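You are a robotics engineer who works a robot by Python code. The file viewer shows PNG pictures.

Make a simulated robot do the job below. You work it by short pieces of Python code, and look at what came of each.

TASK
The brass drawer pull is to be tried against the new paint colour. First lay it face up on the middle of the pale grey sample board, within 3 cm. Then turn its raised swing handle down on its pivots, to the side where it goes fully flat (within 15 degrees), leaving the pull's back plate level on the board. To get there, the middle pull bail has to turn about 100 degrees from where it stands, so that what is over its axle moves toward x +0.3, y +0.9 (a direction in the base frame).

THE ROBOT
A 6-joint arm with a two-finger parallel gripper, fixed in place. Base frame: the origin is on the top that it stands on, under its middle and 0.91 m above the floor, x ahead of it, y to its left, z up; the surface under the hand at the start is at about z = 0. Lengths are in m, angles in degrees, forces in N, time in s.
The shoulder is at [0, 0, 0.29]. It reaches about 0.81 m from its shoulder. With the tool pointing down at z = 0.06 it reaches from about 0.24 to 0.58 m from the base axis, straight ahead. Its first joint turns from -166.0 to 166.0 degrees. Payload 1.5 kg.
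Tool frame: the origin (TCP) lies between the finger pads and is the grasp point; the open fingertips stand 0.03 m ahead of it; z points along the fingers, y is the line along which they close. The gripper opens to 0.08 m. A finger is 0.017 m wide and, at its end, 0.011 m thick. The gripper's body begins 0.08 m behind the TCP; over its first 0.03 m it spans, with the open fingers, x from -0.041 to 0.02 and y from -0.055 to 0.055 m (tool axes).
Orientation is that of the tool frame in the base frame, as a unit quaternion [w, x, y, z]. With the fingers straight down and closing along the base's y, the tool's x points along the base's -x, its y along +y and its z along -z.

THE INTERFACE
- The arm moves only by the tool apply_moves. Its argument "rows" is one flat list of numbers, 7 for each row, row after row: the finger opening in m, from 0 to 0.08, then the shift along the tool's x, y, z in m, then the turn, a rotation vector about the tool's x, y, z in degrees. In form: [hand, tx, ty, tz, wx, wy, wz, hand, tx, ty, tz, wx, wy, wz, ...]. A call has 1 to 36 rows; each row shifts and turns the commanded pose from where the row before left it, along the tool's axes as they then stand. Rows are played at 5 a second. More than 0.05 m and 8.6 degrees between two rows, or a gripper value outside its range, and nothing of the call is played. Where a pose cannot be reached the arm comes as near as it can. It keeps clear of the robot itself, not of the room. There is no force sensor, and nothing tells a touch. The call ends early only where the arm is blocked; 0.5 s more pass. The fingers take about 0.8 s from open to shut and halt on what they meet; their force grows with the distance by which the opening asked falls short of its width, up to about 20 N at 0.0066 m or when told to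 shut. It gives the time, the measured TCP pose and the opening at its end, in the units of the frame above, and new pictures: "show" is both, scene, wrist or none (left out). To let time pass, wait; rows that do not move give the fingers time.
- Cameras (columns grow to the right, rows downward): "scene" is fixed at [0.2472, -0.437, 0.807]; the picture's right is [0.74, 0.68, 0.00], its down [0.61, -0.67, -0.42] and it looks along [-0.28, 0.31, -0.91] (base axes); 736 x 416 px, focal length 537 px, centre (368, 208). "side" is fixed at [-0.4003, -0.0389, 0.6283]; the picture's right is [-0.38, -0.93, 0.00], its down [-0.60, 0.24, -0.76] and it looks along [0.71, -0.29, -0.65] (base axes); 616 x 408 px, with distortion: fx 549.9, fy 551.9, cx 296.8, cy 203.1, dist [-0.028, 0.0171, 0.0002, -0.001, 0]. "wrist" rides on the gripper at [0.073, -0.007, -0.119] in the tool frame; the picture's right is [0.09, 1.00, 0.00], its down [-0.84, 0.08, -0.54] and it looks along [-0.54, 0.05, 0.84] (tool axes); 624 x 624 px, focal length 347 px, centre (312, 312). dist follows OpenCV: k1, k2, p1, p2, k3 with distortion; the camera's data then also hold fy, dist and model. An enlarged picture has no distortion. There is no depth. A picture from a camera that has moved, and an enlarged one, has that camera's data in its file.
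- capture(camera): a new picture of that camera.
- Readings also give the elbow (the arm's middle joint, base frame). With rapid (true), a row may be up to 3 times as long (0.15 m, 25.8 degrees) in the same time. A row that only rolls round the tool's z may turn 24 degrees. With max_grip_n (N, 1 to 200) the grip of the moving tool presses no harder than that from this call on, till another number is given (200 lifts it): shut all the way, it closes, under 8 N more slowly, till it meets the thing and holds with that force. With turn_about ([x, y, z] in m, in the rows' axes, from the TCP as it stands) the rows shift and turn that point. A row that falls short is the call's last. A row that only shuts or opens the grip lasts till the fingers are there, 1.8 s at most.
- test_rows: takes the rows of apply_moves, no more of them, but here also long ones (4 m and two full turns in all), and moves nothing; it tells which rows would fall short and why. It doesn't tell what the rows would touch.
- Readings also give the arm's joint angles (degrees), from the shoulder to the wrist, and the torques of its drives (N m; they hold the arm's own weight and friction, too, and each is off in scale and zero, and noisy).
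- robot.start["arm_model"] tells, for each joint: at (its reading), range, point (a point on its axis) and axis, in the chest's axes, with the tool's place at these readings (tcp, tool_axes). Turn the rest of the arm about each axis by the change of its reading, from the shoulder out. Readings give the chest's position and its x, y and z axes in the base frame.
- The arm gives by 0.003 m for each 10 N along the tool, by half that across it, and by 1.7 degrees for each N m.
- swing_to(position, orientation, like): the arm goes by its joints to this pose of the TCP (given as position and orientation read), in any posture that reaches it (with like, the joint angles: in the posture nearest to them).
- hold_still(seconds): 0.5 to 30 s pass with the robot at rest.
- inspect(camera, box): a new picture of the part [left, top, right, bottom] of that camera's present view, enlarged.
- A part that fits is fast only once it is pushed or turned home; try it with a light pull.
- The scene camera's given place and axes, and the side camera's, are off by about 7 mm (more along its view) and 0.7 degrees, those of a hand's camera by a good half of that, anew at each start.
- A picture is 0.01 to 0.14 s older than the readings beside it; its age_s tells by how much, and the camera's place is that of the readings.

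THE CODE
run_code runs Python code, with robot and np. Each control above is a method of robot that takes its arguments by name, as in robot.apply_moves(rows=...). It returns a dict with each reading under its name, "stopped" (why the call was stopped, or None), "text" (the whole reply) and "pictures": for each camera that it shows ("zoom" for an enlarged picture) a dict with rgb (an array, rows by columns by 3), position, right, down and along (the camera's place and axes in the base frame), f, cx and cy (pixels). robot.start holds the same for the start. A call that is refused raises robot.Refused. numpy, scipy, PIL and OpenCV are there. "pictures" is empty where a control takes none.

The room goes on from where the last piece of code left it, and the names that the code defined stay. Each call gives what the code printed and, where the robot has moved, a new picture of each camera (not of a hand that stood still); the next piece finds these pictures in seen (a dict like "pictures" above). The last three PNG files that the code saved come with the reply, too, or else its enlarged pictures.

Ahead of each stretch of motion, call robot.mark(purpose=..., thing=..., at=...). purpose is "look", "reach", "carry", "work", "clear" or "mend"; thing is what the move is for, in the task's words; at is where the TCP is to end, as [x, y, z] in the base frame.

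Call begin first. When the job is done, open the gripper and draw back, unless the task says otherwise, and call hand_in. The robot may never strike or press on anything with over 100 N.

Request:
begin()

```text
The code runs in /workdir/runs/start0.
time_s: 0.0
position: [-0.0967, -0.3237, 0.2891]
orientation: [-0.001, 0.0, 1.0, -0.002]
gripper_width: 0.0799
joint angles: [106.5, 6.7, 0.0, 103.9, -23.6, 82.1, -129.9]
joint torques: [1.19, -5.82, 0.07, -4.86, -0.04, -0.02, -0.03]
elbow: [-0.0197, -0.0606, 0.5813]
chest position: [0.0002, -0.0001, 0.2902]
chest axes: [[1.0, -0.0004, 0.0], [0.0004, 1.0, 0.0], [0.0, 0.0, 1.0]]
at 0 s; pictures: scene, wrist, side
```

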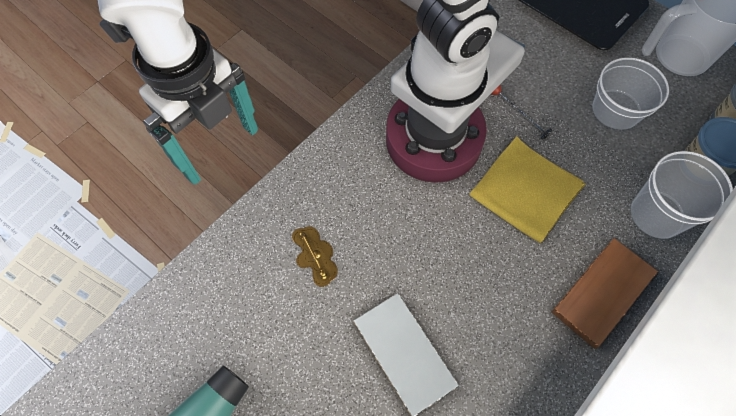

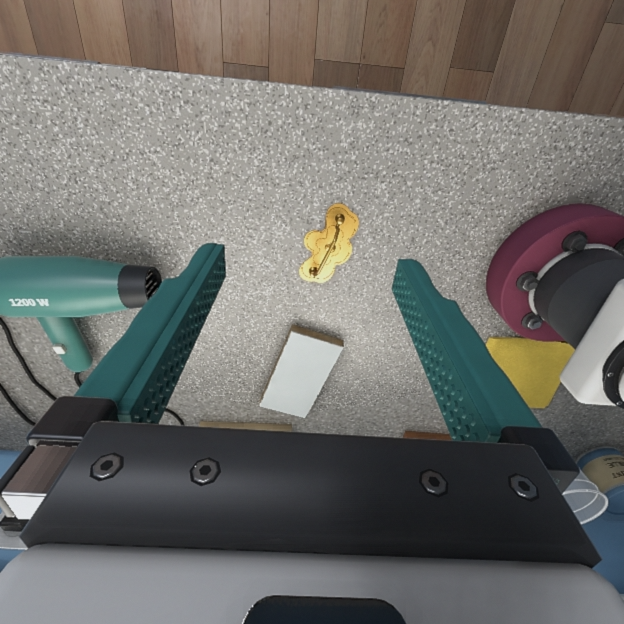

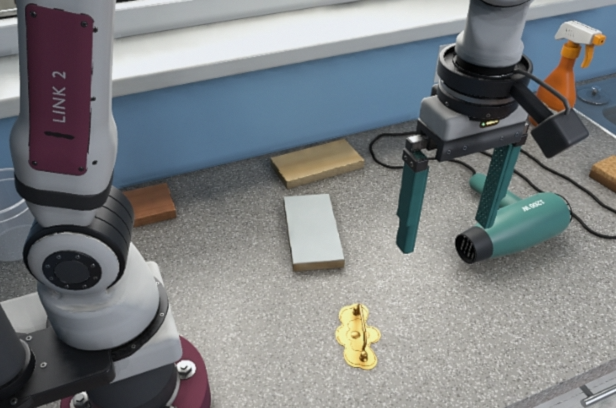

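```python
import numpy as np
from PIL import Image
print(robot.start.keys())
print(robot.start['arm_model'])
for k,v in robot.start['pictures'].items():
    print(k,{a:b for a,b in v.items() if a!='rgb'})
Z={}
for nm,cam,box in [('sc','scene',[275,215,355,295]),('si','side',[315,295,395,375]),('wr','wrist',[280,195,380,295])]:
    r=robot.inspect(camera=cam,box=box)
    Z[nm]=r['pictures']['zoom']
    print({a:b for a,b in Z[nm].items() if a!='rgb'},Z[nm]['rgb'].shape)
    Image.fromarray(Z[nm]['rgb']).save(nm+'.png')
```

```text
dict_keys(['stopped', 'text', 'time_s', 'position', 'orientation', 'gripper_width', 'joint angles', 'joint torques', 'elbow', 'chest position', 'chest axes', 'pictures', 'arm_model'])
{'at': [106.48, 6.68, 0.0, 103.93, -23.63, 82.07, -129.95], 'range': [[-164.0, 164.0], [-84.0, 118.0], [0.0, 0.0], [2.0, 147.0], [-164.0, 164.0], [-164.0, 164.0], [-172.0, 172.0]], 'point': [[0.0, 0.0, -0.1], [0.0, 0.0, 0.0], [-0.003, -0.01, 0.0894], [-0.0184, -0.062, 0.2945], [-0.0452, -0.1526, 0.291], [-0.0957, -0.3235, 0.224], [-0.0959, -0.3236, 0.154]], 'axis': [[0.0, 0.0, -1.0], [0.9589, -0.2838, 0.0], [0.0, 0.0, 0.0], [0.9589, -0.2838, 0.0], [-0.2656, -0.8975, -0.352], [0.6625, -0.5568, -0.501], [-0.0022, -0.0012, -1.0]], 'slides': [False, False, False, False, False, False, False], 'tcp': [-0.0962, -0.3237, -0.001], 'tool_axes': [[-1.0, 0.0004, 0.0022], [0.0004, 1.0, -0.0012], [-0.0022, -0.0012, -1.0]]}
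scene {'position': array([ 0.2472, -0.437 ,  0.807 ]), 'right': array([0.7365, 0.6764, 0.    ]), 'down': array([ 0.6137, -0.6682, -0.4207]), 'along': array([-0.2846,  0.3098, -0.9072]), 'f': 536.9, 'cx': 368.0, 'cy': 208.0, 'age_s': 0.027}
wrist {'position': array([-0.1702, -0.3301,  0.4079]), 'right': array([-0.0913,  0.9958, -0.002 ]), 'down': array([0.8378, 0.0778, 0.5405]), 'along': array([ 0.5384,  0.0477, -0.8413]), 'f': 347.1, 'cx': 312.0, 'cy': 312.0, 'age_s': 0.032}
side {'position': array([-0.4003, -0.0389,  0.6283]), 'right': array([-0.378 , -0.9258,  0.    ]), 'down': array([-0.5999,  0.2449, -0.7617]), 'along': array([ 0.7051, -0.2879, -0.648 ]), 'f': 549.9, 'cx': 296.8, 'cy': 203.1, 'fy': 551.9, 'dist': array([-0.028 ,  0.0171,  0.0002, -0.001 ,  0.    ]), 'model': 'radial', 'age_s': 0.031}
{'position': array([ 0.2472, -0.437 ,  0.807 ]), 'right': array([0.7365, 0.6764, 0.    ]), 'down': array([ 0.6137, -0.6682, -0.4207]), 'along': array([-0.2846,  0.3098, -0.9072]), 'f': 2791.7, 'cx': 643.6, 'cy': -36.4, 'age_s': 0.027} (416, 736, 3)
{'position': array([-0.4003, -0.0389,  0.6283]), 'right': array([-0.378 , -0.9258,  0.    ]), 'down': array([-0.5999,  0.2449, -0.7617]), 'along': array([ 0.7051, -0.2879, -0.648 ]), 'f': 2812.3, 'cx': 9.0, 'cy': -468.6, 'age_s': 0.031} (411, 616, 3)
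{'position': array([-0.1702, -0.3301,  0.4079]), 'right': array([-0.0913,  0.9958, -0.002 ]), 'down': array([0.8378, 0.0778, 0.5405]), 'along': array([ 0.5384,  0.0477, -0.8413]), 'f': 2166.1, 'cx': 199.7, 'cy': 730.1, 'age_s': 0.032} (624, 624, 3)
at 0 s; pictures: sc.png, si.png, wr.png
```

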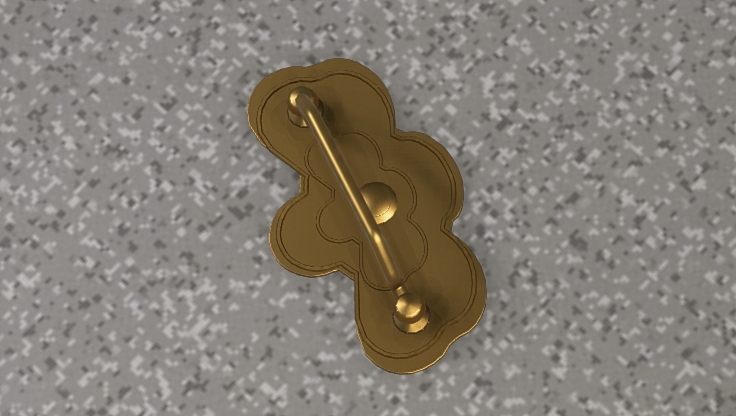

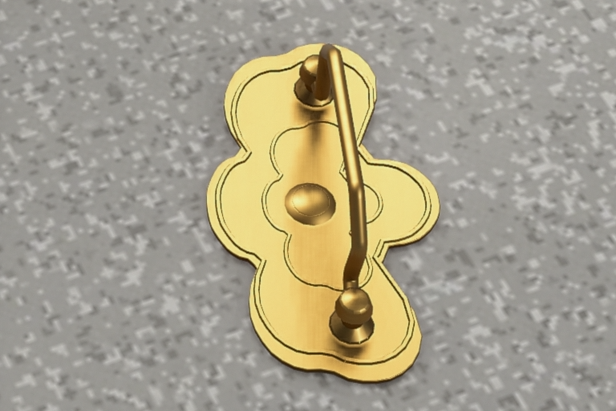

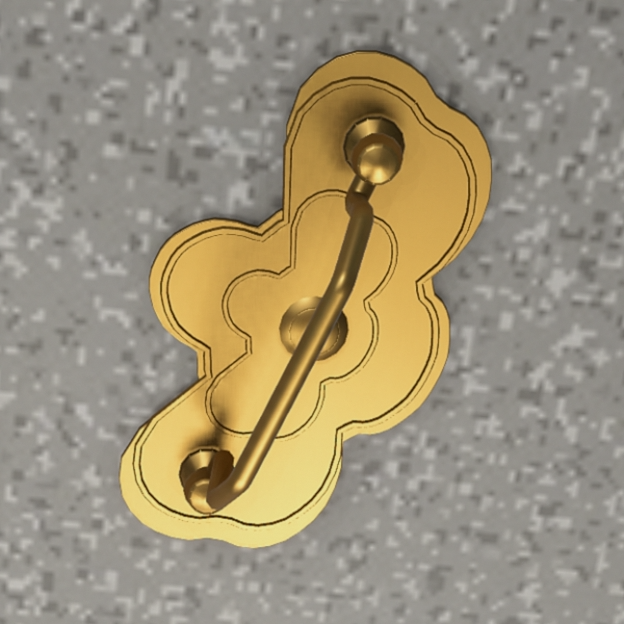

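```python
def ray(c,u,v):
    fy=c.get('fy',c['f'])
    d=np.array(c['along'])+np.array(c['right'])*(u-c['cx'])/c['f']+np.array(c['down'])*(v-c['cy'])/fy
    return np.array(c['position']),d/np.linalg.norm(d)
def tri(obs):
    A=np.zeros((3,3));b=np.zeros(3);rs=[]
    for c,u,v in obs:
        o,d=ray(c,u,v);M=np.eye(3)-np.outer(d,d);A+=M;b+=M@o;rs.append((o,M))
    p=np.linalg.solve(A,b)
    return p,[round(float(np.linalg.norm(M@(p-o))),4) for o,M in rs]
def onz(c,u,v,z):
    o,d=ray(c,u,v);return o+d*(z-o[2])/d[2]
def proj(c,p):
    q=np.array(p)-c['position'];z=q@c['along']
    return np.array([c['cx']+c['f']*(q@c['right'])/z,c['cy']+c.get('fy',c['f'])*(q@c['down'])/z])
np.set_printoptions(precision=4,suppress=True)
pts={'Aball':[(303,101),(353,306),(377,160)],'Bball':[(408,305),(314,70),(207,492)],'boss':[(376,203),(310,204),(313,328)],'Abase':[(305,110),(352,327),(374,145)],'Bbase':[(411,316),(314,90),(205,475)]}
for k,v in pts.items():
    print(k,tri([(Z[n],*uv) for n,uv in zip(['sc','si','wr'],v)]))
    print('   ',[onz(Z[n],*uv,0.013 if 'ball' in k else 0.003) for n,uv in zip(['sc','si','wr'],v)])
for nm,cam,box in [('scb','scene',[340,285,470,416]),('sib','side',[265,180,365,280]),('wrb','wrist',[245,315,360,430])]:
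    r=robot.inspect(camera=cam,box=box)
    Z[nm]=r['pictures']['zoom']
    Image.fromarray(Z[nm]['rgb']).save(nm+'.png')
```

```text
Aball (array([-0.0463, -0.2786,  0.0149]), [0.0073, 0.0012, 0.0081])
    [array([-0.0474, -0.2707,  0.013 ]), array([-0.0462, -0.2783,  0.013 ]), array([-0.0456, -0.2865,  0.013 ])]
Bball (array([ 0.0234, -0.3033,  0.0172]), [0.0071, 0.0016, 0.0083])
    [array([ 0.0222, -0.2954,  0.013 ]), array([ 0.0254, -0.3035,  0.013 ]), array([ 0.0253, -0.3115,  0.013 ])]
boss (array([-0.0093, -0.2856,  0.0073]), [0.0076, 0.0012, 0.0082])
    [array([-0.0107, -0.277 ,  0.003 ]), array([-0.0077, -0.2863,  0.003 ]), array([-0.0076, -0.2934,  0.003 ])]
Abase (array([-0.0468, -0.2786,  0.0067]), [0.0074, 0.0014, 0.0081])
    [array([-0.0485, -0.2703,  0.003 ]), array([-0.046, -0.279,  0.003]), array([-0.0452, -0.2863,  0.003 ])]
Bbase (array([ 0.0238, -0.3038,  0.0083]), [0.0073, 0.0015, 0.0082])
    [array([ 0.0224, -0.2954,  0.003 ]), array([ 0.026 , -0.3046,  0.003 ]), array([ 0.0264, -0.3118,  0.003 ])]
at 0 s; pictures: scb.png, sib.png, wrb.png
```

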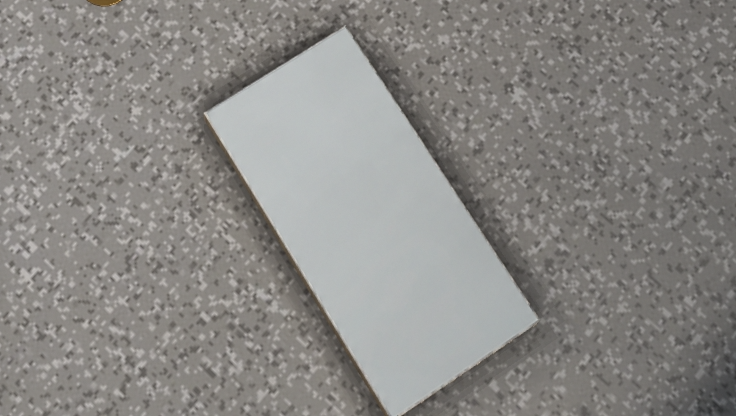

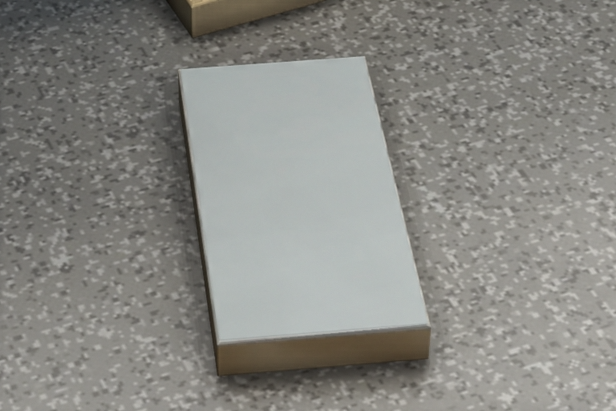

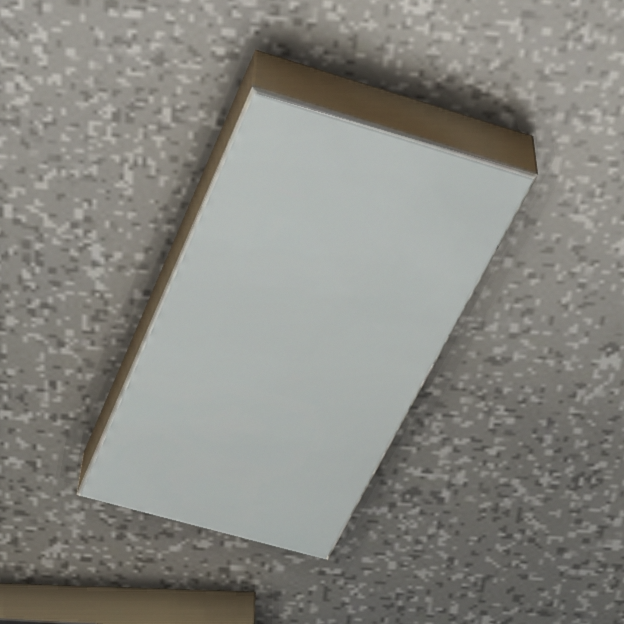

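```python
bp={'N1':[(204,113),(430,325),(252,88)],'N2':[(346,27),(218,342),(537,175)],'F2':[(539,320),(179,69),(329,559)],'F1':[None,(365,56),(78,494)],'N1b':[None,(429,358),(256,51)],'N2b':[None,(218,375),(533,137)]}
for k,v in bp.items():
    print(k,tri([(Z[n],*uv) for n,uv in zip(['scb','sib','wrb'],v) if uv]))
for nm,cam,box in [('scf','scene',[150,95,280,195]),('sif','side',[380,175,520,265]),('wrf','wrist',[180,170,450,440])]:
    r=robot.inspect(camera=cam,box=box)
    Z[nm]=r['pictures']['zoom']
    Image.fromarray(Z[nm]['rgb']).save(nm+'.png')
from scipy.spatial.transform import Rotation as Rot
def Rq(q): return Rot.from_quat([q[1],q[2],q[3],q[0]]).as_matrix()
P0=np.array(robot.start['position']);R0=Rq(robot.start['orientation'])
for nm in ['scf','sif','wrf']:
    print(nm)
    for s in(1,-1):
        print([proj(Z[nm],P0+R0@np.array([x,s*y,0.03])).round(1) for x in(-.0085,.0085) for y in (0.04,0.051)])
```

```text
N1 (array([ 0.1084, -0.3255,  0.0257]), [0.0072, 0.0011, 0.0079])
N2 (array([ 0.1305, -0.2505,  0.0245]), [0.0071, 0.0008, 0.0077])
F2 (array([ 0.279 , -0.2927,  0.027 ]), [0.0069, 0.001, 0.0074])
F1 (array([ 0.2779, -0.3774,  0.0079]), [0.0005, 0.0005])
N1b (array([ 0.1217, -0.3333, -0.01  ]), [0.0002, 0.0002])
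N2b (array([ 0.1431, -0.2549, -0.0091]), [0.0004, 0.0004])
scf
[array([504. , 199.2]), array([532.5, 175.2]), array([464.4, 165. ]), array([492.9, 141.4])]
[array([287.1, 381.8]), array([255.9, 408. ]), array([247.6, 344.8]), array([216.4, 370.7])]
sif
[array([128.8, 286.3]), array([ 85.4, 299.6]), array([170., 337.]), array([125.8, 351. ])]
[array([430. , 193.8]), array([469.5, 181.6]), array([476.2, 240.3]), array([516.2, 227.6])]
wrf
[array([486.9, 289.5]), array([537.4, 293.5]), array([504.9, 217.1]), array([558.1, 221.6])]
[array([109.9, 259.6]), array([ 56.7, 255.4]), array([106.5, 183.6]), array([ 50.1, 178.9])]
at 0 s; pictures: scf.png, sif.png, wrf.png
```

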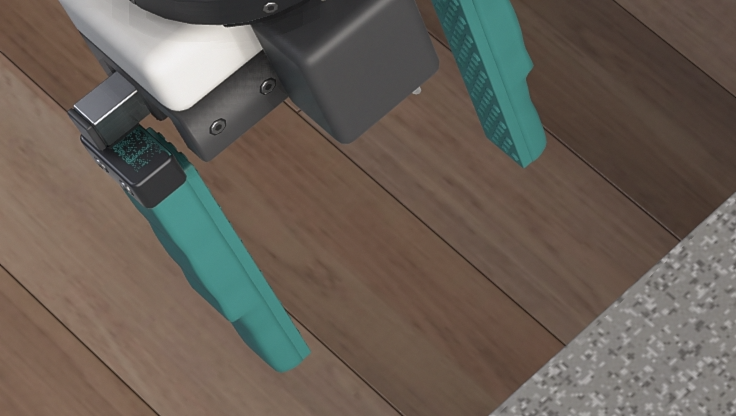

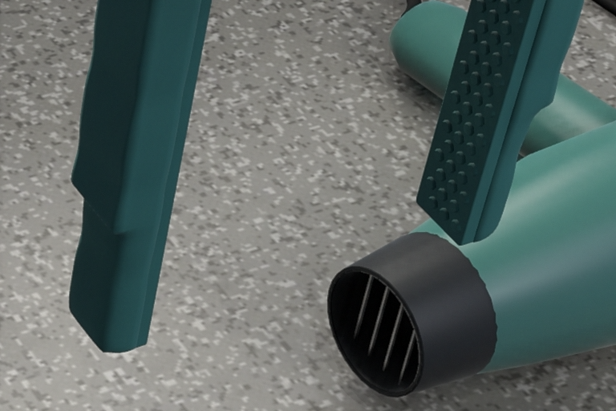

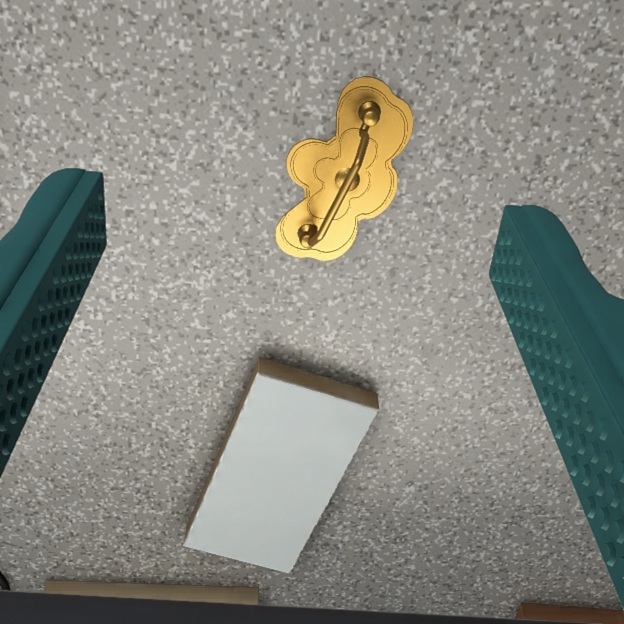

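```python
from scipy.optimize import least_squares
# views: name -> (camera kind, tool pose)
VK={}
for n in Z: VK[n]=({'sc':'scene','si':'side','wr':'wrist'}[n[:2]],P0,R0)
KI={'scene':0,'side':1,'wrist':2}
def corr(n,x):
    kind,P,R=VK[n];c=dict(Z[n]);e=x[6*KI[kind]:6*KI[kind]+6]
    C=np.stack([c['right'],c['down'],c['along']],1)
    U,_,Vt=np.linalg.svd(C);C=U@Vt
    c['position']=np.array(c['position'])+C@e[:3]
    C=C@Rot.from_rotvec(e[3:]).as_matrix()
    c['right'],c['down'],c['along']=C.T
    return c
OBS={} # point -> list (view,u,v)
for k,v in pts.items(): OBS[k]=[(n,*uv) for n,uv in zip(['sc','si','wr'],v)]
for k,v in bp.items(): OBS[k]=[(n,*uv) for n,uv in zip(['scb','sib','wrb'],v) if uv]
FIX=[('wrf',(-.0085,.04),(489,274)),('wrf',(.0085,.04),(506,206)),('wrf',(-.0085,-.04),(106,244)),('wrf',(.0085,-.04),(103,172)),
('scf',(-.0085,.04),(525,168)),('scf',(.0085,.04),(485,134)),('scf',(-.0085,-.04),(311,351)),
('sif',(.0085,.04),(147,345)),('sif',(-.0085,-.04),(417,202)),('sif',(.0085,-.04),(460,246))]
FIX=[(n,np.array([a,b,.03]),uv) for n,(a,b),uv in FIX]
PLANE={'N1b','N2b'}
def BA(verbose=True):
    names=list(OBS)
    p0=np.concatenate([tri([(Z[n],u,v) for n,u,v in OBS[k]])[0] for k in names])
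    sig=np.array([.005,.005,.008,.008,.008,.008]*2+[.003,.003,.004,.005,.005,.005])
    def f(x):
        C={n:corr(n,x) for n in VK};r=list(x[:18]/sig)
        r.append(x[18]/0.003); r.append(x[19]/0.001)
        for i,k in enumerate(names):
            p=x[20+3*i:23+3*i]
            for n,u,v in OBS[k]:
                r+=list((proj(C[n],p)-[u,v])/(1.0 if k.startswith('t') else 2.0))
            if k in PLANE or k.startswith('t'): r.append((p[2]-x[18])/0.0003)
        for n,q,uv in FIX:
            _,P,R=VK[n];r+=list((proj(C[n],P+R@(q+[0,0,x[19]]))-uv)/2.5)
        return np.array(r)
    s=least_squares(f,np.r_[np.zeros(20),p0],loss='soft_l1',x_scale=0.01)
    x=s.x
    PT={k:x[20+3*i:23+3*i] for i,k in enumerate(names)}
    if verbose:
        print('cost',s.cost,len(s.fun));print(x[:18].reshape(3,6),'table',x[18],'tip',x[19])
        for k in names:
            if not k.startswith('t'): print(k,PT[k],[ (proj(corr(n,x),PT[k])-[u,v]).round(1).tolist() for n,u,v in OBS[k]])
        for n,q,uv in FIX:
            _,P,R=VK[n];print(n,(proj(corr(n,x),P+R@(q+[0,0,x[19]]))-uv).round(1),end='; ')
    return x[:20],PT
X,PT=BA()
```

```text
cost 10.225301791032253 102
[[-0.0015 -0.0007 -0.0055 -0.0168 -0.0054  0.0027]
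 [ 0.0079  0.0005  0.0067  0.0024 -0.0037 -0.0017]
 [-0.0001  0.0027  0.002   0.0031  0.0016  0.0018]] table 0.00303535116762409 tip 0.00028445028034096057
Aball [-0.0429 -0.2853  0.0106] [[-0.1, -0.2], [-0.2, 0.1], [-0.3, 0.1]]
Bball [ 0.0274 -0.3103  0.0122] [[0.5, 0.6], [2.4, 0.0], [1.2, 0.1]]
boss [-0.0056 -0.2924  0.0024] [[-0.8, 0.2], [-0.3, 0.2], [0.1, 0.3]]
Abase [-0.0433 -0.2854  0.0022] [[0.1, -0.1], [-0.9, -0.7], [-0.4, -0.8]]
Bbase [ 0.0279 -0.3107  0.0031] [[0.3, 0.5], [0.6, -0.7], [0.8, -0.5]]
N1 [ 0.1132 -0.3325  0.0202] [[-0.2, 0.3], [0.4, 0.6], [0.3, 0.5]]
N2 [ 0.1348 -0.2569  0.0198] [[-0.1, -0.4], [-0.1, 0.9], [-0.4, 0.7]]
F2 [ 0.2853 -0.2992  0.0211] [[-0.0, -0.2], [-0.3, 0.1], [-0.3, 0.1]]
F1 [ 0.2642 -0.375   0.0208] [[0.0, 0.2], [-0.0, 0.1]]
N1b [ 0.1133 -0.3325  0.003 ] [[-1.1, -0.5], [-0.5, -0.7]]
N2b [ 0.1347 -0.2566  0.003 ] [[-0.4, -0.3], [-0.2, -0.4]]
wrf [-1.4  4. ]; wrf [-0.3 -2. ]; wrf [0.8 4. ]; wrf [ 0.2 -1.6]; scf [-0.5 -0.1]; scf [-0.1  0. ]; scf [ 0.6 -1.1]; sif [1.9 0.2]; sif [-2.4 -1.5]; sif [0.8 1.8];
at 0 s; pictures: none, as the robot has not moved
```

```python
import cv2
def ortho(c,cen,half,res,z):
    n=int(2*half/res);g=(np.arange(n)-n/2)*res
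    Xg,Yg=np.meshgrid(cen[0]+g,cen[1]+g)
    q=np.stack([Xg,Yg,np.full_like(Xg,z)],-1)-c['position'];d=q@c['along']
    u=c['cx']+c['f']*(q@c['right'])/d;v=c['cy']+c.get('fy',c['f'])*(q@c['down'])/d
    g=cv2.cvtColor(c['rgb'],cv2.COLOR_RGB2GRAY).astype(np.float32)
    im=cv2.remap(g,(u-.5).astype(np.float32),(v-.5).astype(np.float32),cv2.INTER_LINEAR,borderValue=np.nan)
    return im
def match(ref,n,cen,z=0.0,half=0.011,res=0.0003,srch=0.005):
    a=ortho(corr(ref,X),cen,half,res,z);b=ortho(corr(n,X),cen,half+srch,res,z)
    if np.isnan(a).any() or np.isnan(b).any(): return None
    a=cv2.GaussianBlur(a,(0,0),1.5);b=cv2.GaussianBlur(b,(0,0),1.5)
    m=cv2.matchTemplate(b,a,cv2.TM_CCOEFF_NORMED);j,i=np.unravel_index(m.argmax(),m.shape)
    if m.max()<0.7 or min(i,j)==0 or i==m.shape[1]-1 or j==m.shape[0]-1: return None
    di=.5*(m[j,i-1]-m[j,i+1])/(m[j,i-1]-2*m[j,i]+m[j,i+1]);dj=.5*(m[j-1,i]-m[j+1,i])/(m[j-1,i]-2*m[j,i]+m[j+1,i])
    off=(np.array([i+di,j+dj])-(b.shape[0]-a.shape[0])/2)*res
    return proj(corr(n,X),[cen[0]+off[0],cen[1]+off[1],z]),m.max(),off
S=robot.start['pictures']
cnt=0
for ci,cen in enumerate([(-0.07,-0.20),(-0.07,-0.36),(0.07,-0.19),(0.07,-0.37),(0.2,-0.19),(0.17,-0.41)]):
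    vs=[]
    for cam in ['wrist','scene','side']:
        uv=proj(S[cam],[*cen,0]);h=35 if cam!='wrist' else 45
        H,W=S[cam]['rgb'].shape[:2]
        box=[int(max(0,uv[0]-h)),int(max(0,uv[1]-h)),int(min(W,uv[0]+h)),int(min(H,uv[1]+h))]
        if box[2]-box[0]<30 or box[3]-box[1]<30: continue
        n=f't{ci}{cam}';Z[n]=robot.inspect(camera=cam,box=box)['pictures']['zoom'];VK[n]=(cam,P0,R0);vs.append(n)
    for dx,dy in[(-.012,-.012),(.012,.012)]:
        c=(cen[0]+dx,cen[1]+dy);o=[(vs[0],*proj(corr(vs[0],X),[*c,0]))]
        for n in vs[1:]:
            m=match(vs[0],n,c)
            if m: o.append((n,*m[0]));print(n,round(m[1],2),m[2])
        if len(o)>1: OBS[f't{cnt}']=o;cnt+=1
PLANE=set()
X,PT=BA()
Image.fromarray(Z['sc']['rgb']).save('sc.png')
```

```text
t0scene 0.99 [-0.0004 -0.0007]
t0scene 0.99 [-0.0006 -0.0007]
t1scene 0.98 [-0.0002  0.0001]
t1side 0.98 [-0.     -0.0009]
t1scene 0.98 [-0.0005  0.    ]
t1side 0.98 [-0.     -0.0008]
t3scene 0.99 [-0.0013  0.0005]
t3side 0.99 [-0.0002 -0.0008]
t3scene 0.99 [-0.0014  0.0005]
t3side 0.98 [-0.0001 -0.0008]
t4scene 0.94 [-0.0023  0.0002]
t4side 0.98 [-0.0004 -0.0009]
t4scene 0.97 [-0.0025  0.0002]
t4side 0.99 [-0.0004 -0.0009]
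t5scene 0.98 [-0.0019  0.0009]
t5side 0.99 [-0.0003 -0.0008]
t5scene 0.98 [-0.0021  0.0008]
t5side 0.99 [-0.0003 -0.0008]
cost 11.960203281723038 166
[[ 0.0005  0.0036 -0.0059 -0.0109 -0.0084  0.0057]
 [ 0.0087  0.0005  0.009   0.0022 -0.0039 -0.0017]
 [-0.0001  0.0031  0.002   0.0049  0.0018  0.0018]] table 0.0026735648900811575 tip 0.0002033371897000147
Aball [-0.0437 -0.2854  0.0122] [[-0.2, 0.1], [0.5, 0.5], [0.3, 0.6]]
Bball [ 0.0264 -0.3104  0.0134] [[0.4, 0.5], [3.1, 0.4], [1.2, 0.6]]
boss [-0.0065 -0.2925  0.0039] [[-0.8, 0.4], [0.3, 0.7], [0.5, 0.8]]
Abase [-0.0441 -0.2855  0.0039] [[-0.0, 0.3], [-0.1, -0.4], [0.2, -0.3]]
Bbase [ 0.0269 -0.3108  0.0043] [[0.3, 0.5], [1.2, -0.2], [0.9, -0.1]]
N1 [ 0.1123 -0.3325  0.0208] [[0.0, 0.0], [0.6, 1.0], [0.1, 0.8]]
N2 [ 0.1338 -0.2571  0.0204] [[-0.2, -0.6], [-0.3, 1.5], [-0.7, 1.0]]
F2 [ 0.2842 -0.2994  0.0212] [[0.5, -0.8], [-0.3, 0.7], [-1.0, 0.3]]
F1 [ 0.2628 -0.3748  0.0213] [[0.1, 0.6], [-0.0, 0.4]]
N1b [ 0.1116 -0.3324  0.0048] [[-0.3, -0.5], [-0.1, -0.4]]
N2b [ 0.1331 -0.2568  0.0044] [[-0.0, -0.1], [-0.0, -0.0]]
wrf [-1.2  3.6]; wrf [-0.1 -2.4]; wrf [0.9 3.6]; wrf [ 0.3 -2.2]; scf [-0.7  0.2]; scf [-0.2  0.7]; scf [ 0.9 -1. ]; sif [0.9 0.2]; sif [-2.1 -2.2]; sif [1.4 1.3];
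at 0 s; pictures: sc.png
```

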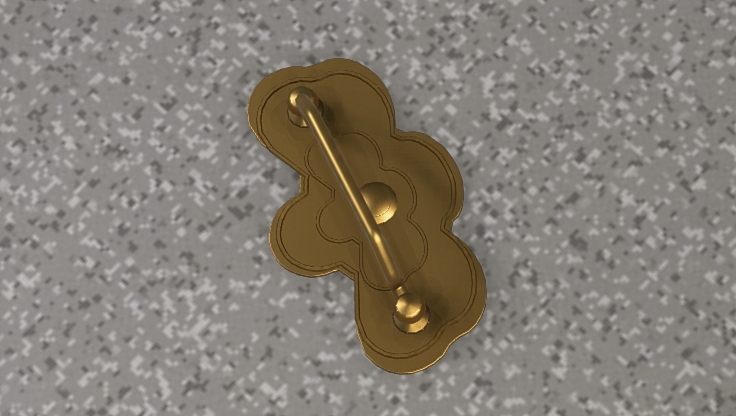

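```python
C={n:corr(n,X) for n in VK}
A,B=PT['Aball'],PT['Bball']
ax=(B-A);ax[2]=0;ax/=np.linalg.norm(ax);nn=np.array([-ax[1],ax[0],0]);M0=(A+B)/2
print('axis',ax,np.degrees(np.arctan2(ax[1],ax[0])),'n',nn,'mid',M0)
def loc(p): return np.array([(p-M0)@ax,(p-M0)@nn,p[2]-M0[2]])
for k,o in {'cA':[('si',357,190),('wr',345,290)],'cB':[('si',336,58),('wr',240,490),('sc',378,240)],'cB2':[('si',336,58),('wr',240,490)],'sA':[('si',359,250),('wr',362,215)],'pinA':[('si',351,282),('wr',358,200)],'sB':[('si',326,50),('wr',216,503)]}.items():
    p,e=tri([(C[n],u,v) for n,u,v in o]);print(k,p,loc(p),e,proj(C['sc'],p))
# plate outline
for uv in [(360,52),(490,165),(448,335),(340,465),(255,547),(120,475),(150,280),(290,130)]:
    print(uv,loc(onz(C['wr'],*uv,0.0042)))
from PIL import ImageDraw
ims=[]
for nm,cam,box in [('sc2','scene',[285,222,345,290]),('si2','side',[325,298,393,374])]:
    Z[nm]=robot.inspect(camera=cam,box=box)['pictures']['zoom'];VK[nm]=(cam,P0,R0)
    im=Image.fromarray(Z[nm]['rgb']);im=im.resize((im.width*2,im.height*2),Image.LANCZOS);im.save(nm+'.png')
```

```text
axis [ 0.9421 -0.3354  0.    ] -19.597437664610197 n [0.3354 0.9421 0.    ] mid [-0.0086 -0.2979  0.0128]
cA [-0.0289 -0.2913  0.0394] [-0.0213 -0.0006  0.0266] [0.0005, 0.0005] [312.7673 112.5454]
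cB [ 0.0126 -0.3062  0.0375] [ 0.0228 -0.0006  0.0247] [0.0011, 0.001, 0.0001] [377.5999 239.7864]
cB2 [ 0.0122 -0.3061  0.0382] [ 0.0223 -0.0007  0.0254] [0.001, 0.001] [376.4129 237.6454]
sA [-0.0382 -0.2885  0.0272] [-0.031  -0.0011  0.0145] [0.0, 0.0] [302.2666 101.3576]
pinA [-0.0363 -0.2882  0.0118] [-0.0293 -0.0001 -0.001 ] [0.0005, 0.0005] [313.596  123.0433]
sB [ 0.0213 -0.3094  0.0282] [ 0.0321 -0.0008  0.0155] [0.0001, 0.0001] [394.0174 276.5691]
(360, 52) [-0.0519 -0.0105 -0.0086]
(490, 165) [-0.0434  0.0214 -0.0086]
(448, 335) [-0.0099  0.0305 -0.0086]
(340, 465) [ 0.0243  0.0238 -0.0086]
(255, 547) [ 0.0487  0.0162 -0.0086]
(120, 475) [ 0.0453 -0.0162 -0.0086]
(150, 280) [ 0.0044 -0.0277 -0.0086]
(290, 130) [-0.0335 -0.0159 -0.0086]
at 0 s; pictures: sc2.png, si2.png
```

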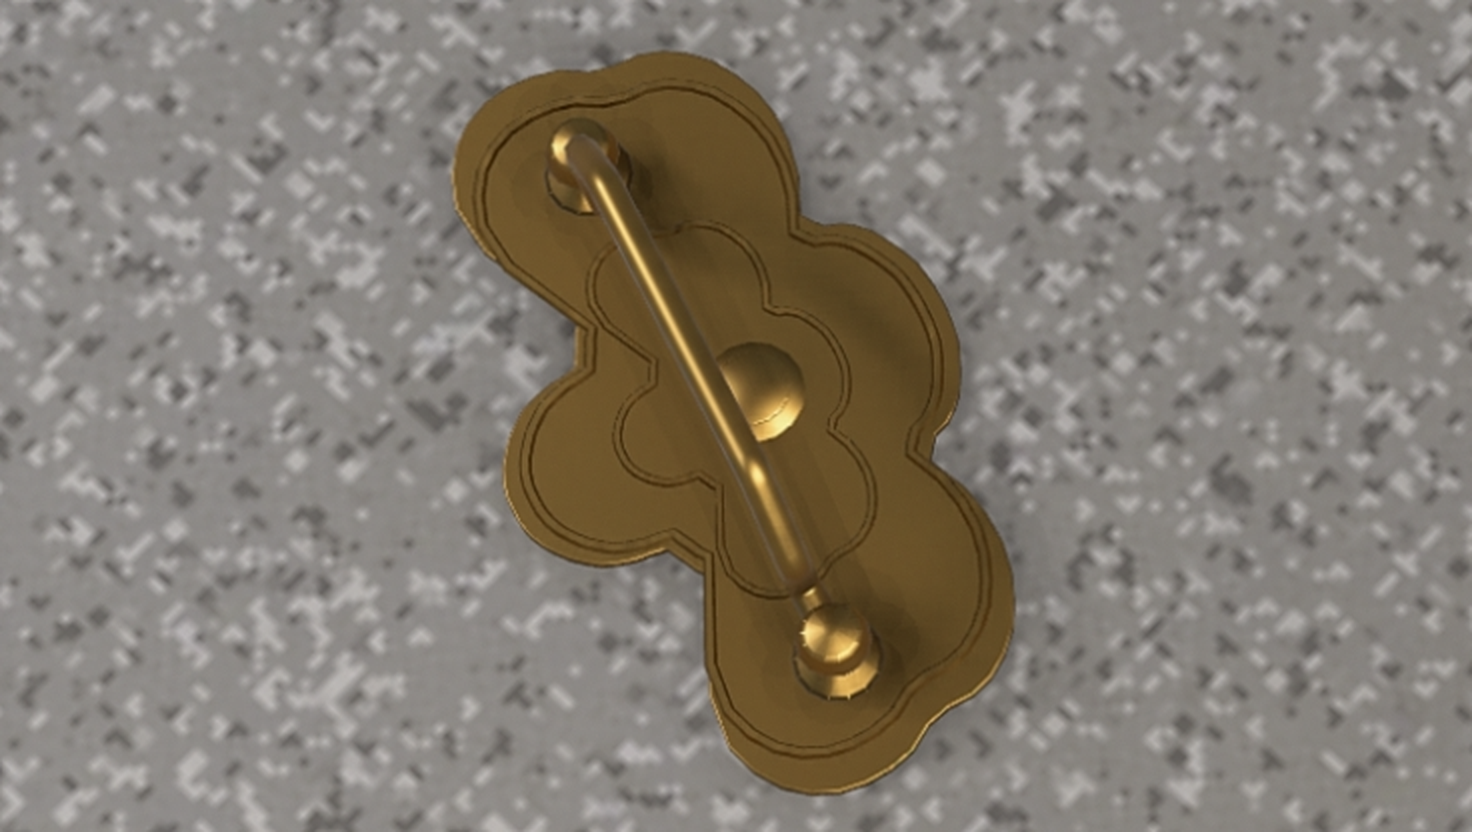

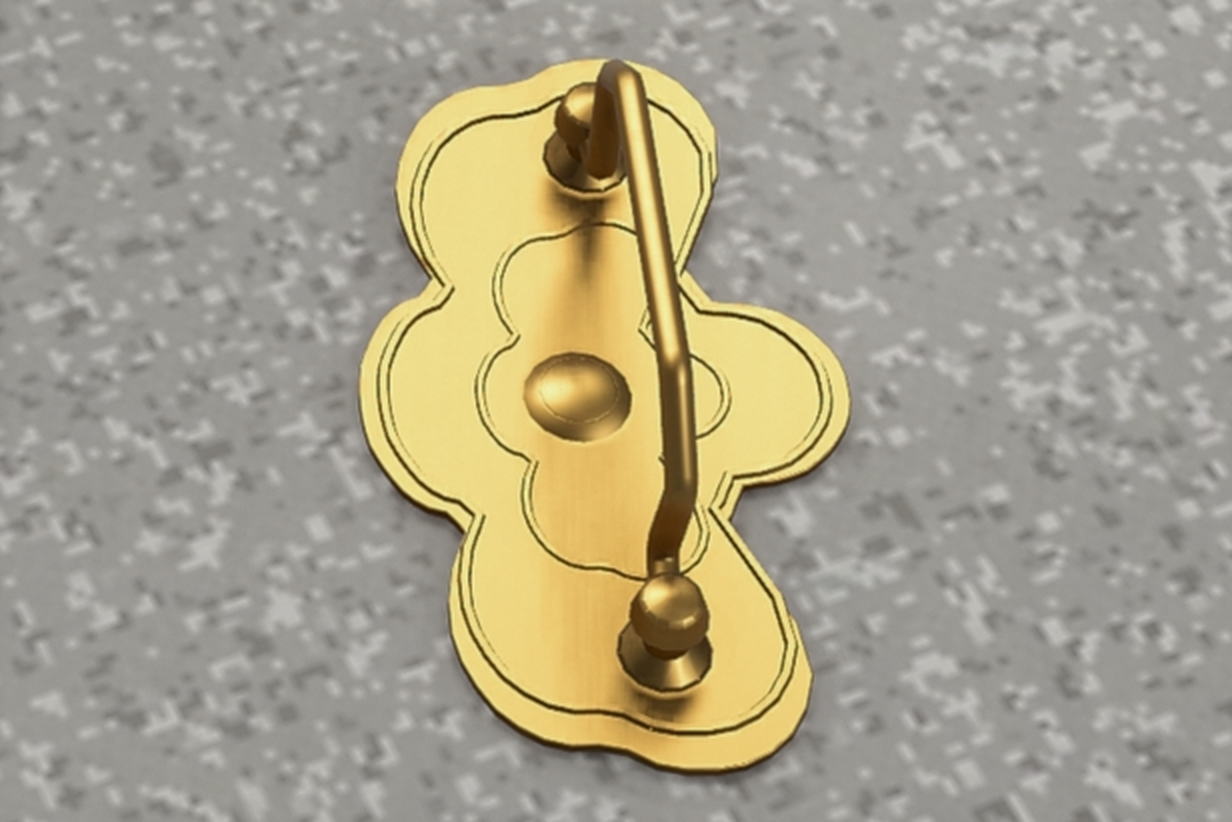

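```python
def Rdown(yaw): return Rot.from_euler('z',yaw,degrees=True).as_matrix()@np.diag([-1.,1,-1])
cmd={'P':P0.copy(),'R':R0.copy(),'w':0.08}
def mkrows(poses):
    P,R=cmd['P'],cmd['R'];rows=[]
    for p,r,w in poses:
        rows+=[float(w),*map(float,R.T@(p-P)),*map(float,Rot.from_matrix(R.T@r).as_rotvec(degrees=True))];P,R=np.array(p),r
    return rows
def go(poses,**kw):
    r=robot.apply_moves(rows=mkrows(poses),**kw)
    cmd['P'],cmd['R'],cmd['w']=np.array(poses[-1][0]),poses[-1][1],poses[-1][2]
    cmd['last']=r
    print('stopped',r['stopped'],'t',r['time_s'],'pos',r['position'],'err',np.array(r['position'])-cmd['P'],'rot err',Rot.from_matrix(Rq(r['orientation'])@cmd['R'].T).as_rotvec(degrees=True),'w',r['gripper_width'])
    print(r['joint angles'],r['joint torques'])
    return r
def ease(n): 
    t=np.arange(1,n+1)/n;return t*t*(3-2*t)
def bez(ctrl,s):
    c=[np.array(a,float) for a in ctrl]
    while len(c)>1: c=[a+(b-a)*s for a,b in zip(c[:-1],c[1:])]
    return c[0]
def path(ctrl,R1,w1,n):
    Ra=cmd['R'];rv=Rot.from_matrix(Ra.T@R1).as_rotvec();w0=cmd['w']
    return [(bez([cmd['P']]+ctrl,s),Ra@Rot.from_rotvec(rv*s).as_matrix(),w0+(w1-w0)*s) for s in ease(n)]
bar=M0+nn*-0.0006+[0,0,0.0257]
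pre=np.array([bar[0],bar[1],0.10])
ps=path([pre+[0,0,0.08],pre],Rdown(-19.6),0.03,9)
print(robot.test_rows(rows=mkrows(ps+[(pre-[0,0,.04],Rdown(-19.6),.03),(pre+[0,0,.02],Rdown(-19.6),.03),(np.array([.198,-.316,.12]),Rdown(-15.7),.03),(np.array([.198,-.316,.075]),Rdown(-15.7),.03),(np.array([.205,-.291,.055]),Rdown(-15.7),.03)]))['text'])
robot.mark(purpose='reach',thing='brass drawer pull',at=[float(bar[0]),float(bar[1]),0.061])
r=go(ps)
```

```text
every row is in reach
stopped None t 2.6 pos [-0.0077, -0.2978, 0.1002] err [0.0011 0.0007 0.0002] rot err [ 0.1325  0.0934 -0.0972] w 0.0296
[91.4, 21.9, 0.0, 129.9, -8.5, 32.9, -80.0] [1.34, -6.47, 0.12, -3.16, -0.03, -0.03, -0.09]
at 3 s; pictures: scene, wrist, side
```

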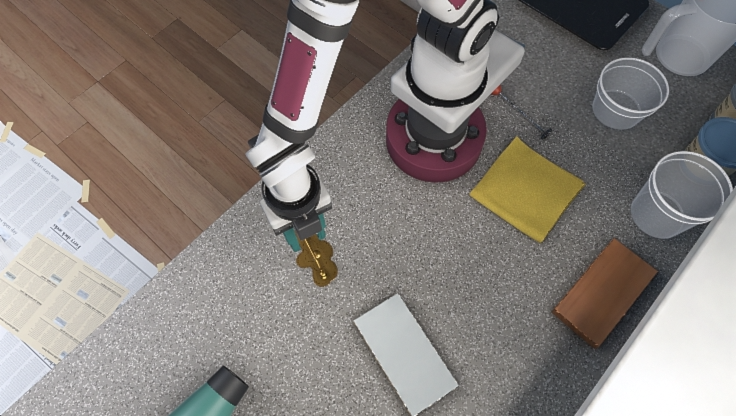

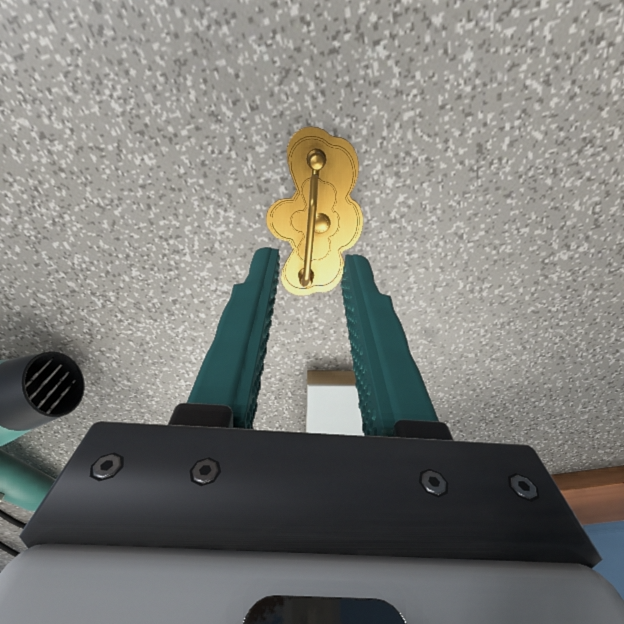

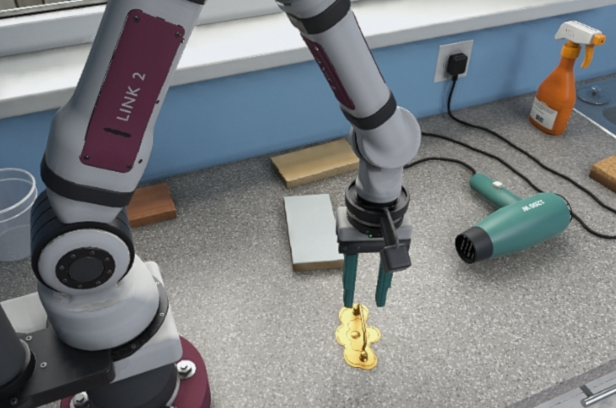

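```python
def snap(n,cam,box,save=True,marks=None,scale=1):
    r=robot.inspect(camera=cam,box=box);Z[n]=r['pictures']['zoom'];l=cmd['last']
    VK[n]=(cam,np.array(l['position']),Rq(l['orientation']))
    if save:
        im=Image.fromarray(Z[n]['rgb'])
        if scale!=1: im=im.resize((im.width*scale,im.height*scale),Image.LANCZOS)
        if marks is not None:
            d=ImageDraw.Draw(im)
            for p in marks:
                u,v=proj(corr(n,X),p)*scale;d.ellipse([u-2,v-2,u+2,v+2],fill=(255,0,0))
        im.save(n+'.png')
def tips(w=None):
    l=cmd['last'];P,R=np.array(l['position']),Rq(l['orientation']);w=l['gripper_width'] if w is None else w
    return [P+R@np.array([x,s*w/2,.03]) for x in(-.0085,.0085) for s in (1,-1)]
mk=[PT['Aball'],PT['Bball'],PT['boss'],bar+ax*.022,bar-ax*.022]+tips()
snap('w1','wrist',[225,120,405,300],marks=mk)
snap('s1','side',[320,275,410,375],marks=mk,scale=2)
snap('c1','scene',[275,215,355,295],marks=mk)
for n in['w1','s1','c1']: print(n,[proj(corr(n,X),p).round(1).tolist() for p in mk])
# speckle between wrist views
for ci,cen in enumerate([(-0.07,-0.20),(-0.07,-0.36),(0.07,-0.19),(0.07,-0.37)]):
    uv=proj(seen['wrist'],[*cen,0]);h=70
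    box=[int(max(0,uv[0]-h)),int(max(0,uv[1]-h)),int(min(624,uv[0]+h)),int(min(624,uv[1]+h))]
    n=f'u{ci}';snap(n,'wrist',box,save=False)
    for dx,dy in[(-.012,-.012),(.012,.012)]:
        c=(cen[0]+dx,cen[1]+dy);ref=f't{ci}wrist'
        m=match(ref,n,c,z=X[18])
        if m:
            print(n,round(m[1],2),m[2]);OBS[f't{cnt}']=[(ref,*proj(corr(ref,X),[*c,X[18]])),(n,*m[0])];cnt+=1
```

```text
w1 [[318.4, 138.3], [281.0, 558.1], [329.6, 355.2], [283.3, 546.3], [307.4, 279.3], [402.2, 577.2], [189.9, 560.4], [419.6, 464.1], [195.2, 445.3]]
s1 [[303.3, 327.2], [274.1, 138.1], [268.7, 245.6], [287.0, 125.9], [305.2, 236.4], [249.5, 94.6], [343.0, 91.7], [255.8, 137.3], [351.1, 134.3]]
c1 [[302.8, 101.1], [408.4, 305.5], [375.2, 203.4], [376.2, 236.2], [311.9, 111.7], [396.3, 137.4], [301.6, 183.9], [370.4, 88.1], [276.3, 133.9]]
u0 0.98 [ 0.0013 -0.0016]
u1 0.97 [0.0012 0.0007]
at 3 s; pictures: w1.png, s1.png, c1.png
```

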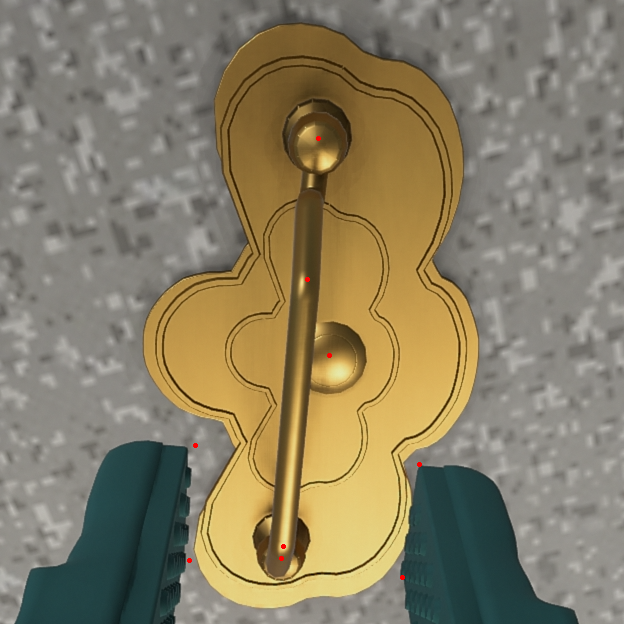

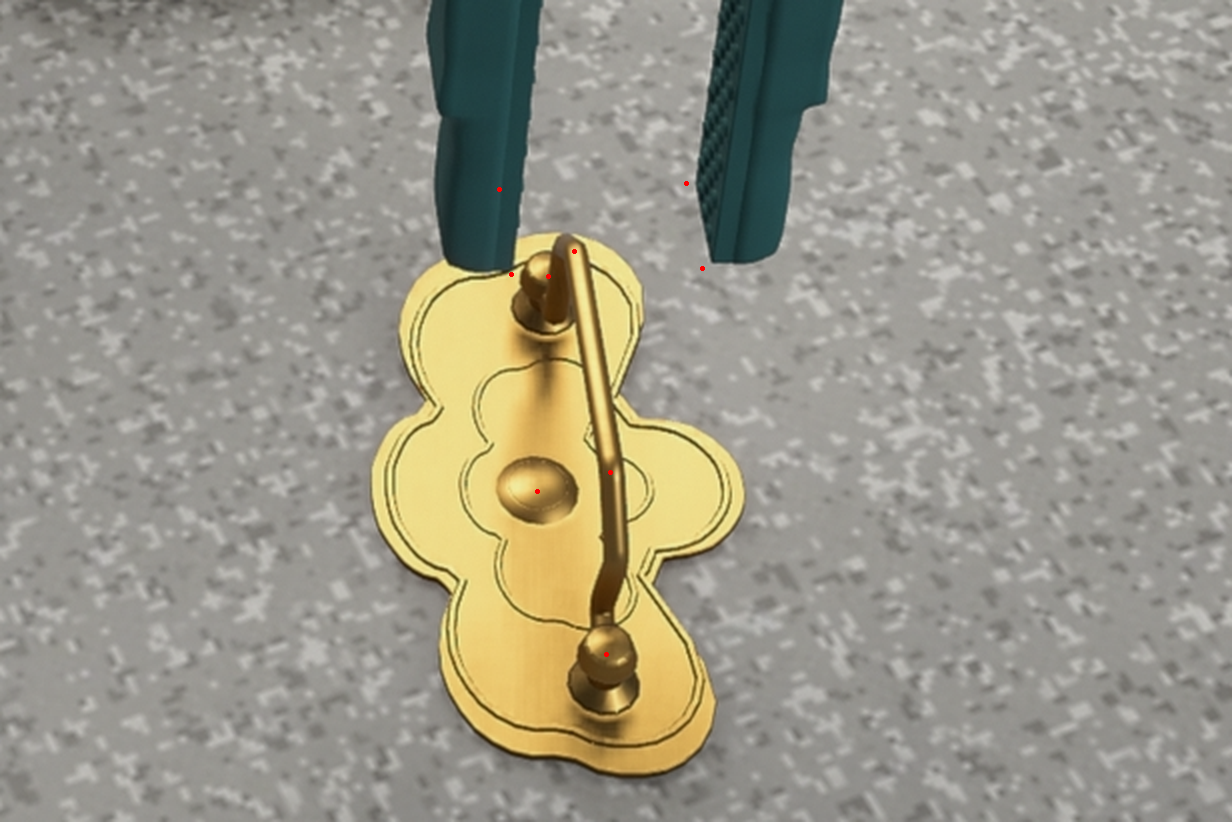

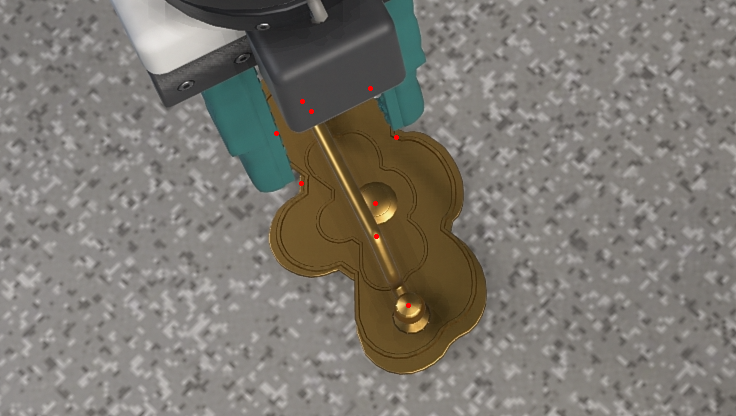

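```python
OBS['Aball']+=[('w1',318,147)];OBS['boss']+=[('w1',330,357)];OBS['Abase']+=[('w1',317,132)];OBS['Bbase']+=[('w1',282,541)]
OBS['Bball']=[o for o in OBS['Bball'] if o[0]=='sc']+[('wr',207,492),('si',314,69)]
w=cmd['last']['gripper_width']/2+0.0006
FIX=[(n,np.array([np.sign(q[0])*.008,np.sign(q[1])*.0405,.03]),uv) for n,q,uv in FIX]
FIX+=[('w1',np.array([.008,w,.03]),(420,465)),('w1',np.array([.008,-w,.03]),(187,447)),('s1',np.array([.008,w,.03]),(257,134)),('s1',np.array([.008,-w,.03]),(356,131)),('s1',np.array([-.008,-w,.03]),(349,92)),('c1',np.array([-.008,-w,.03]),(295,183))]
for ci,cen in enumerate([(-0.07,-0.20),(-0.07,-0.36),(0.07,-0.19),(0.07,-0.37)]):
    for dx,dy in[(0,0),(-.012,.012),(.012,-.012)]:
        c=(cen[0]+dx,cen[1]+dy);ref=f't{ci}wrist'
        m=match(ref,f'u{ci}',c,z=X[18],half=.009,srch=.004)
        if m:
            print(ci,round(m[1],2),m[2]);OBS[f't{cnt}']=[(ref,*proj(corr(ref,X),[*c,X[18]])),(f'u{ci}',*m[0])];cnt+=1
X,PT=BA()
C={n:corr(n,X) for n in VK}
A,B=PT['Aball'],PT['Bball']
ax=(B-A);ax[2]=0;ax/=np.linalg.norm(ax);nn=np.array([-ax[1],ax[0],0]);M0=(A+B)/2
print('\naxis',np.degrees(np.arctan2(ax[1],ax[0])),'mid',M0)
# bar line: intersect planes
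def line_plane(c,a,b):
    o,d1=ray(c,*a);_,d2=ray(c,*b);m=np.cross(d1,d2);return m/np.linalg.norm(m),o
def barfit(ls,M,ax,nn):
    Am=[];bm=[]
    for n,uv in ls:
        o,d=ray(corr(n,X),*uv);m=np.cross(d,ax);m/=np.linalg.norm(m);Am.append([m@nn,m[2]]);bm.append(m@(o-M))
    s=np.linalg.lstsq(np.array(Am),np.array(bm),rcond=None)[0];return s,np.array(Am)@s-bm
print(barfit([('w1',(295,410)),('s1',(298,180)),('sc',(345,176)),('wr',(292,390))],M0,ax,nn))
for k,o in {'cA':[('si',357,190),('wr',345,290),('w1',305,287)],'cB':[('si',336,58),('wr',240,490),('sc',378,240)]}.items():
    p,e=tri([(C[n],u,v) for n,u,v in o]);print(k,p,loc(p),e)
```

```text
0 0.98 [ 0.0014 -0.0013]
0 0.98 [ 0.0013 -0.0013]
1 0.98 [0.0013 0.0008]
1 0.99 [0.0015 0.0007]
1 0.98 [0.0011 0.001 ]
2 0.97 [-0.0005 -0.0014]
cost 16.735752160116185 226
[[ 0.0015  0.0043 -0.0164 -0.0121 -0.0062  0.0099]
 [ 0.0041 -0.0002  0.0014  0.0028  0.0004  0.0008]
 [ 0.0007  0.0037 -0.0007  0.0048 -0.002   0.0052]] table -0.0009434714558015879 tip 0.00012591051579555982
Aball [-0.0424 -0.2853  0.0086] [[-0.0, 0.5], [0.6, 0.1], [-0.2, 1.1], [0.4, -0.9]]
Bball [ 0.0285 -0.3109  0.0102] [[0.4, 0.3], [1.0, 1.0], [3.3, 0.9]]
boss [-0.0049 -0.2926  0.0002] [[-0.8, 0.2], [0.3, 1.0], [0.7, 0.4], [-0.1, 0.7]]
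Abase [-0.0431 -0.2852  0.0003] [[-0.2, -0.3], [0.1, 0.1], [0.5, -1.1], [-0.0, 1.3]]
Bbase [ 0.0291 -0.3113  0.0008] [[0.7, 0.5], [1.0, -0.6], [1.1, 0.5], [-0.6, -0.9]]
N1 [ 0.1156 -0.3338  0.0175] [[0.1, 0.0], [0.6, 1.0], [0.1, 0.7]]
N2 [ 0.1378 -0.2573  0.017 ] [[-0.2, -0.6], [-0.3, 1.5], [-0.6, 1.0]]
F2 [ 0.2903 -0.301   0.0179] [[0.4, -0.7], [-0.4, 0.6], [-1.0, 0.3]]
F1 [ 0.2683 -0.3775  0.018 ] [[0.1, 0.5], [-0.0, 0.4]]
N1b [ 0.1149 -0.3337  0.0012] [[-0.3, -0.5], [-0.1, -0.4]]
N2b [ 0.1372 -0.2571  0.0008] [[-0.0, -0.1], [-0.0, -0.1]]
wrf [-1.9 -0.7]; wrf [-2.7 -1.4]; wrf [0.6 0.7]; wrf [-0.1  0.7]; scf [-2.6 -0.5]; scf [0.7 2.5]; scf [ 0.7 -1.6]; sif [ 1.4 -0.6]; sif [-0.7  0.1]; sif [-0.4 -0. ]; w1 [-0.7  1. ]; w1 [3.2 0.8]; s1 [0.3 0.7]; s1 [-0.8  0.3]; s1 [-1.7 -0.2]; c1 [ 0.  -6.9]; 
axis -19.874171732430497 mid [-0.0069 -0.2981  0.0094]
(array([-0.0008,  0.0289]), array([-0.0001,  0.0001, -0.    ,  0.0001]))
cA [-0.0279 -0.2912  0.0367] [-0.022  -0.0007  0.0273] [0.0003, 0.0007, 0.0004]
cB [ 0.0145 -0.3065  0.0344] [ 0.0231 -0.0006  0.025 ] [0.0011, 0.001, 0.0001]
at 3 s; pictures: none, as the robot has not moved
```

```python
g=np.array([-0.0077,-0.2991,0.060])
robot.mark(purpose='reach',thing='brass drawer pull',at=g.tolist())
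ps=path([g],Rdown(-19.8),0.02,4)
ps+=[(g,Rdown(-19.8),0.0)]
r=go(ps)
snap('w2','wrist',[215,140,415,340],marks=[M0+ax*.0375,M0-ax*.0375])
snap('s2','side',[320,275,410,375],scale=2)
```

```text
stopped None t 4.5 pos [-0.007, -0.2986, 0.059] err [ 0.0007  0.0005 -0.001 ] rot err [ 0.2258 -0.0394  0.1028] w 0.0033
[91.5, 29.5, 0.0, 130.1, -6.0, 23.9, -77.9] [0.95, -6.98, 0.25, -2.83, -0.08, 0.0, -0.07]
at 5 s; pictures: scene, wrist, side, w2.png, s2.png
```

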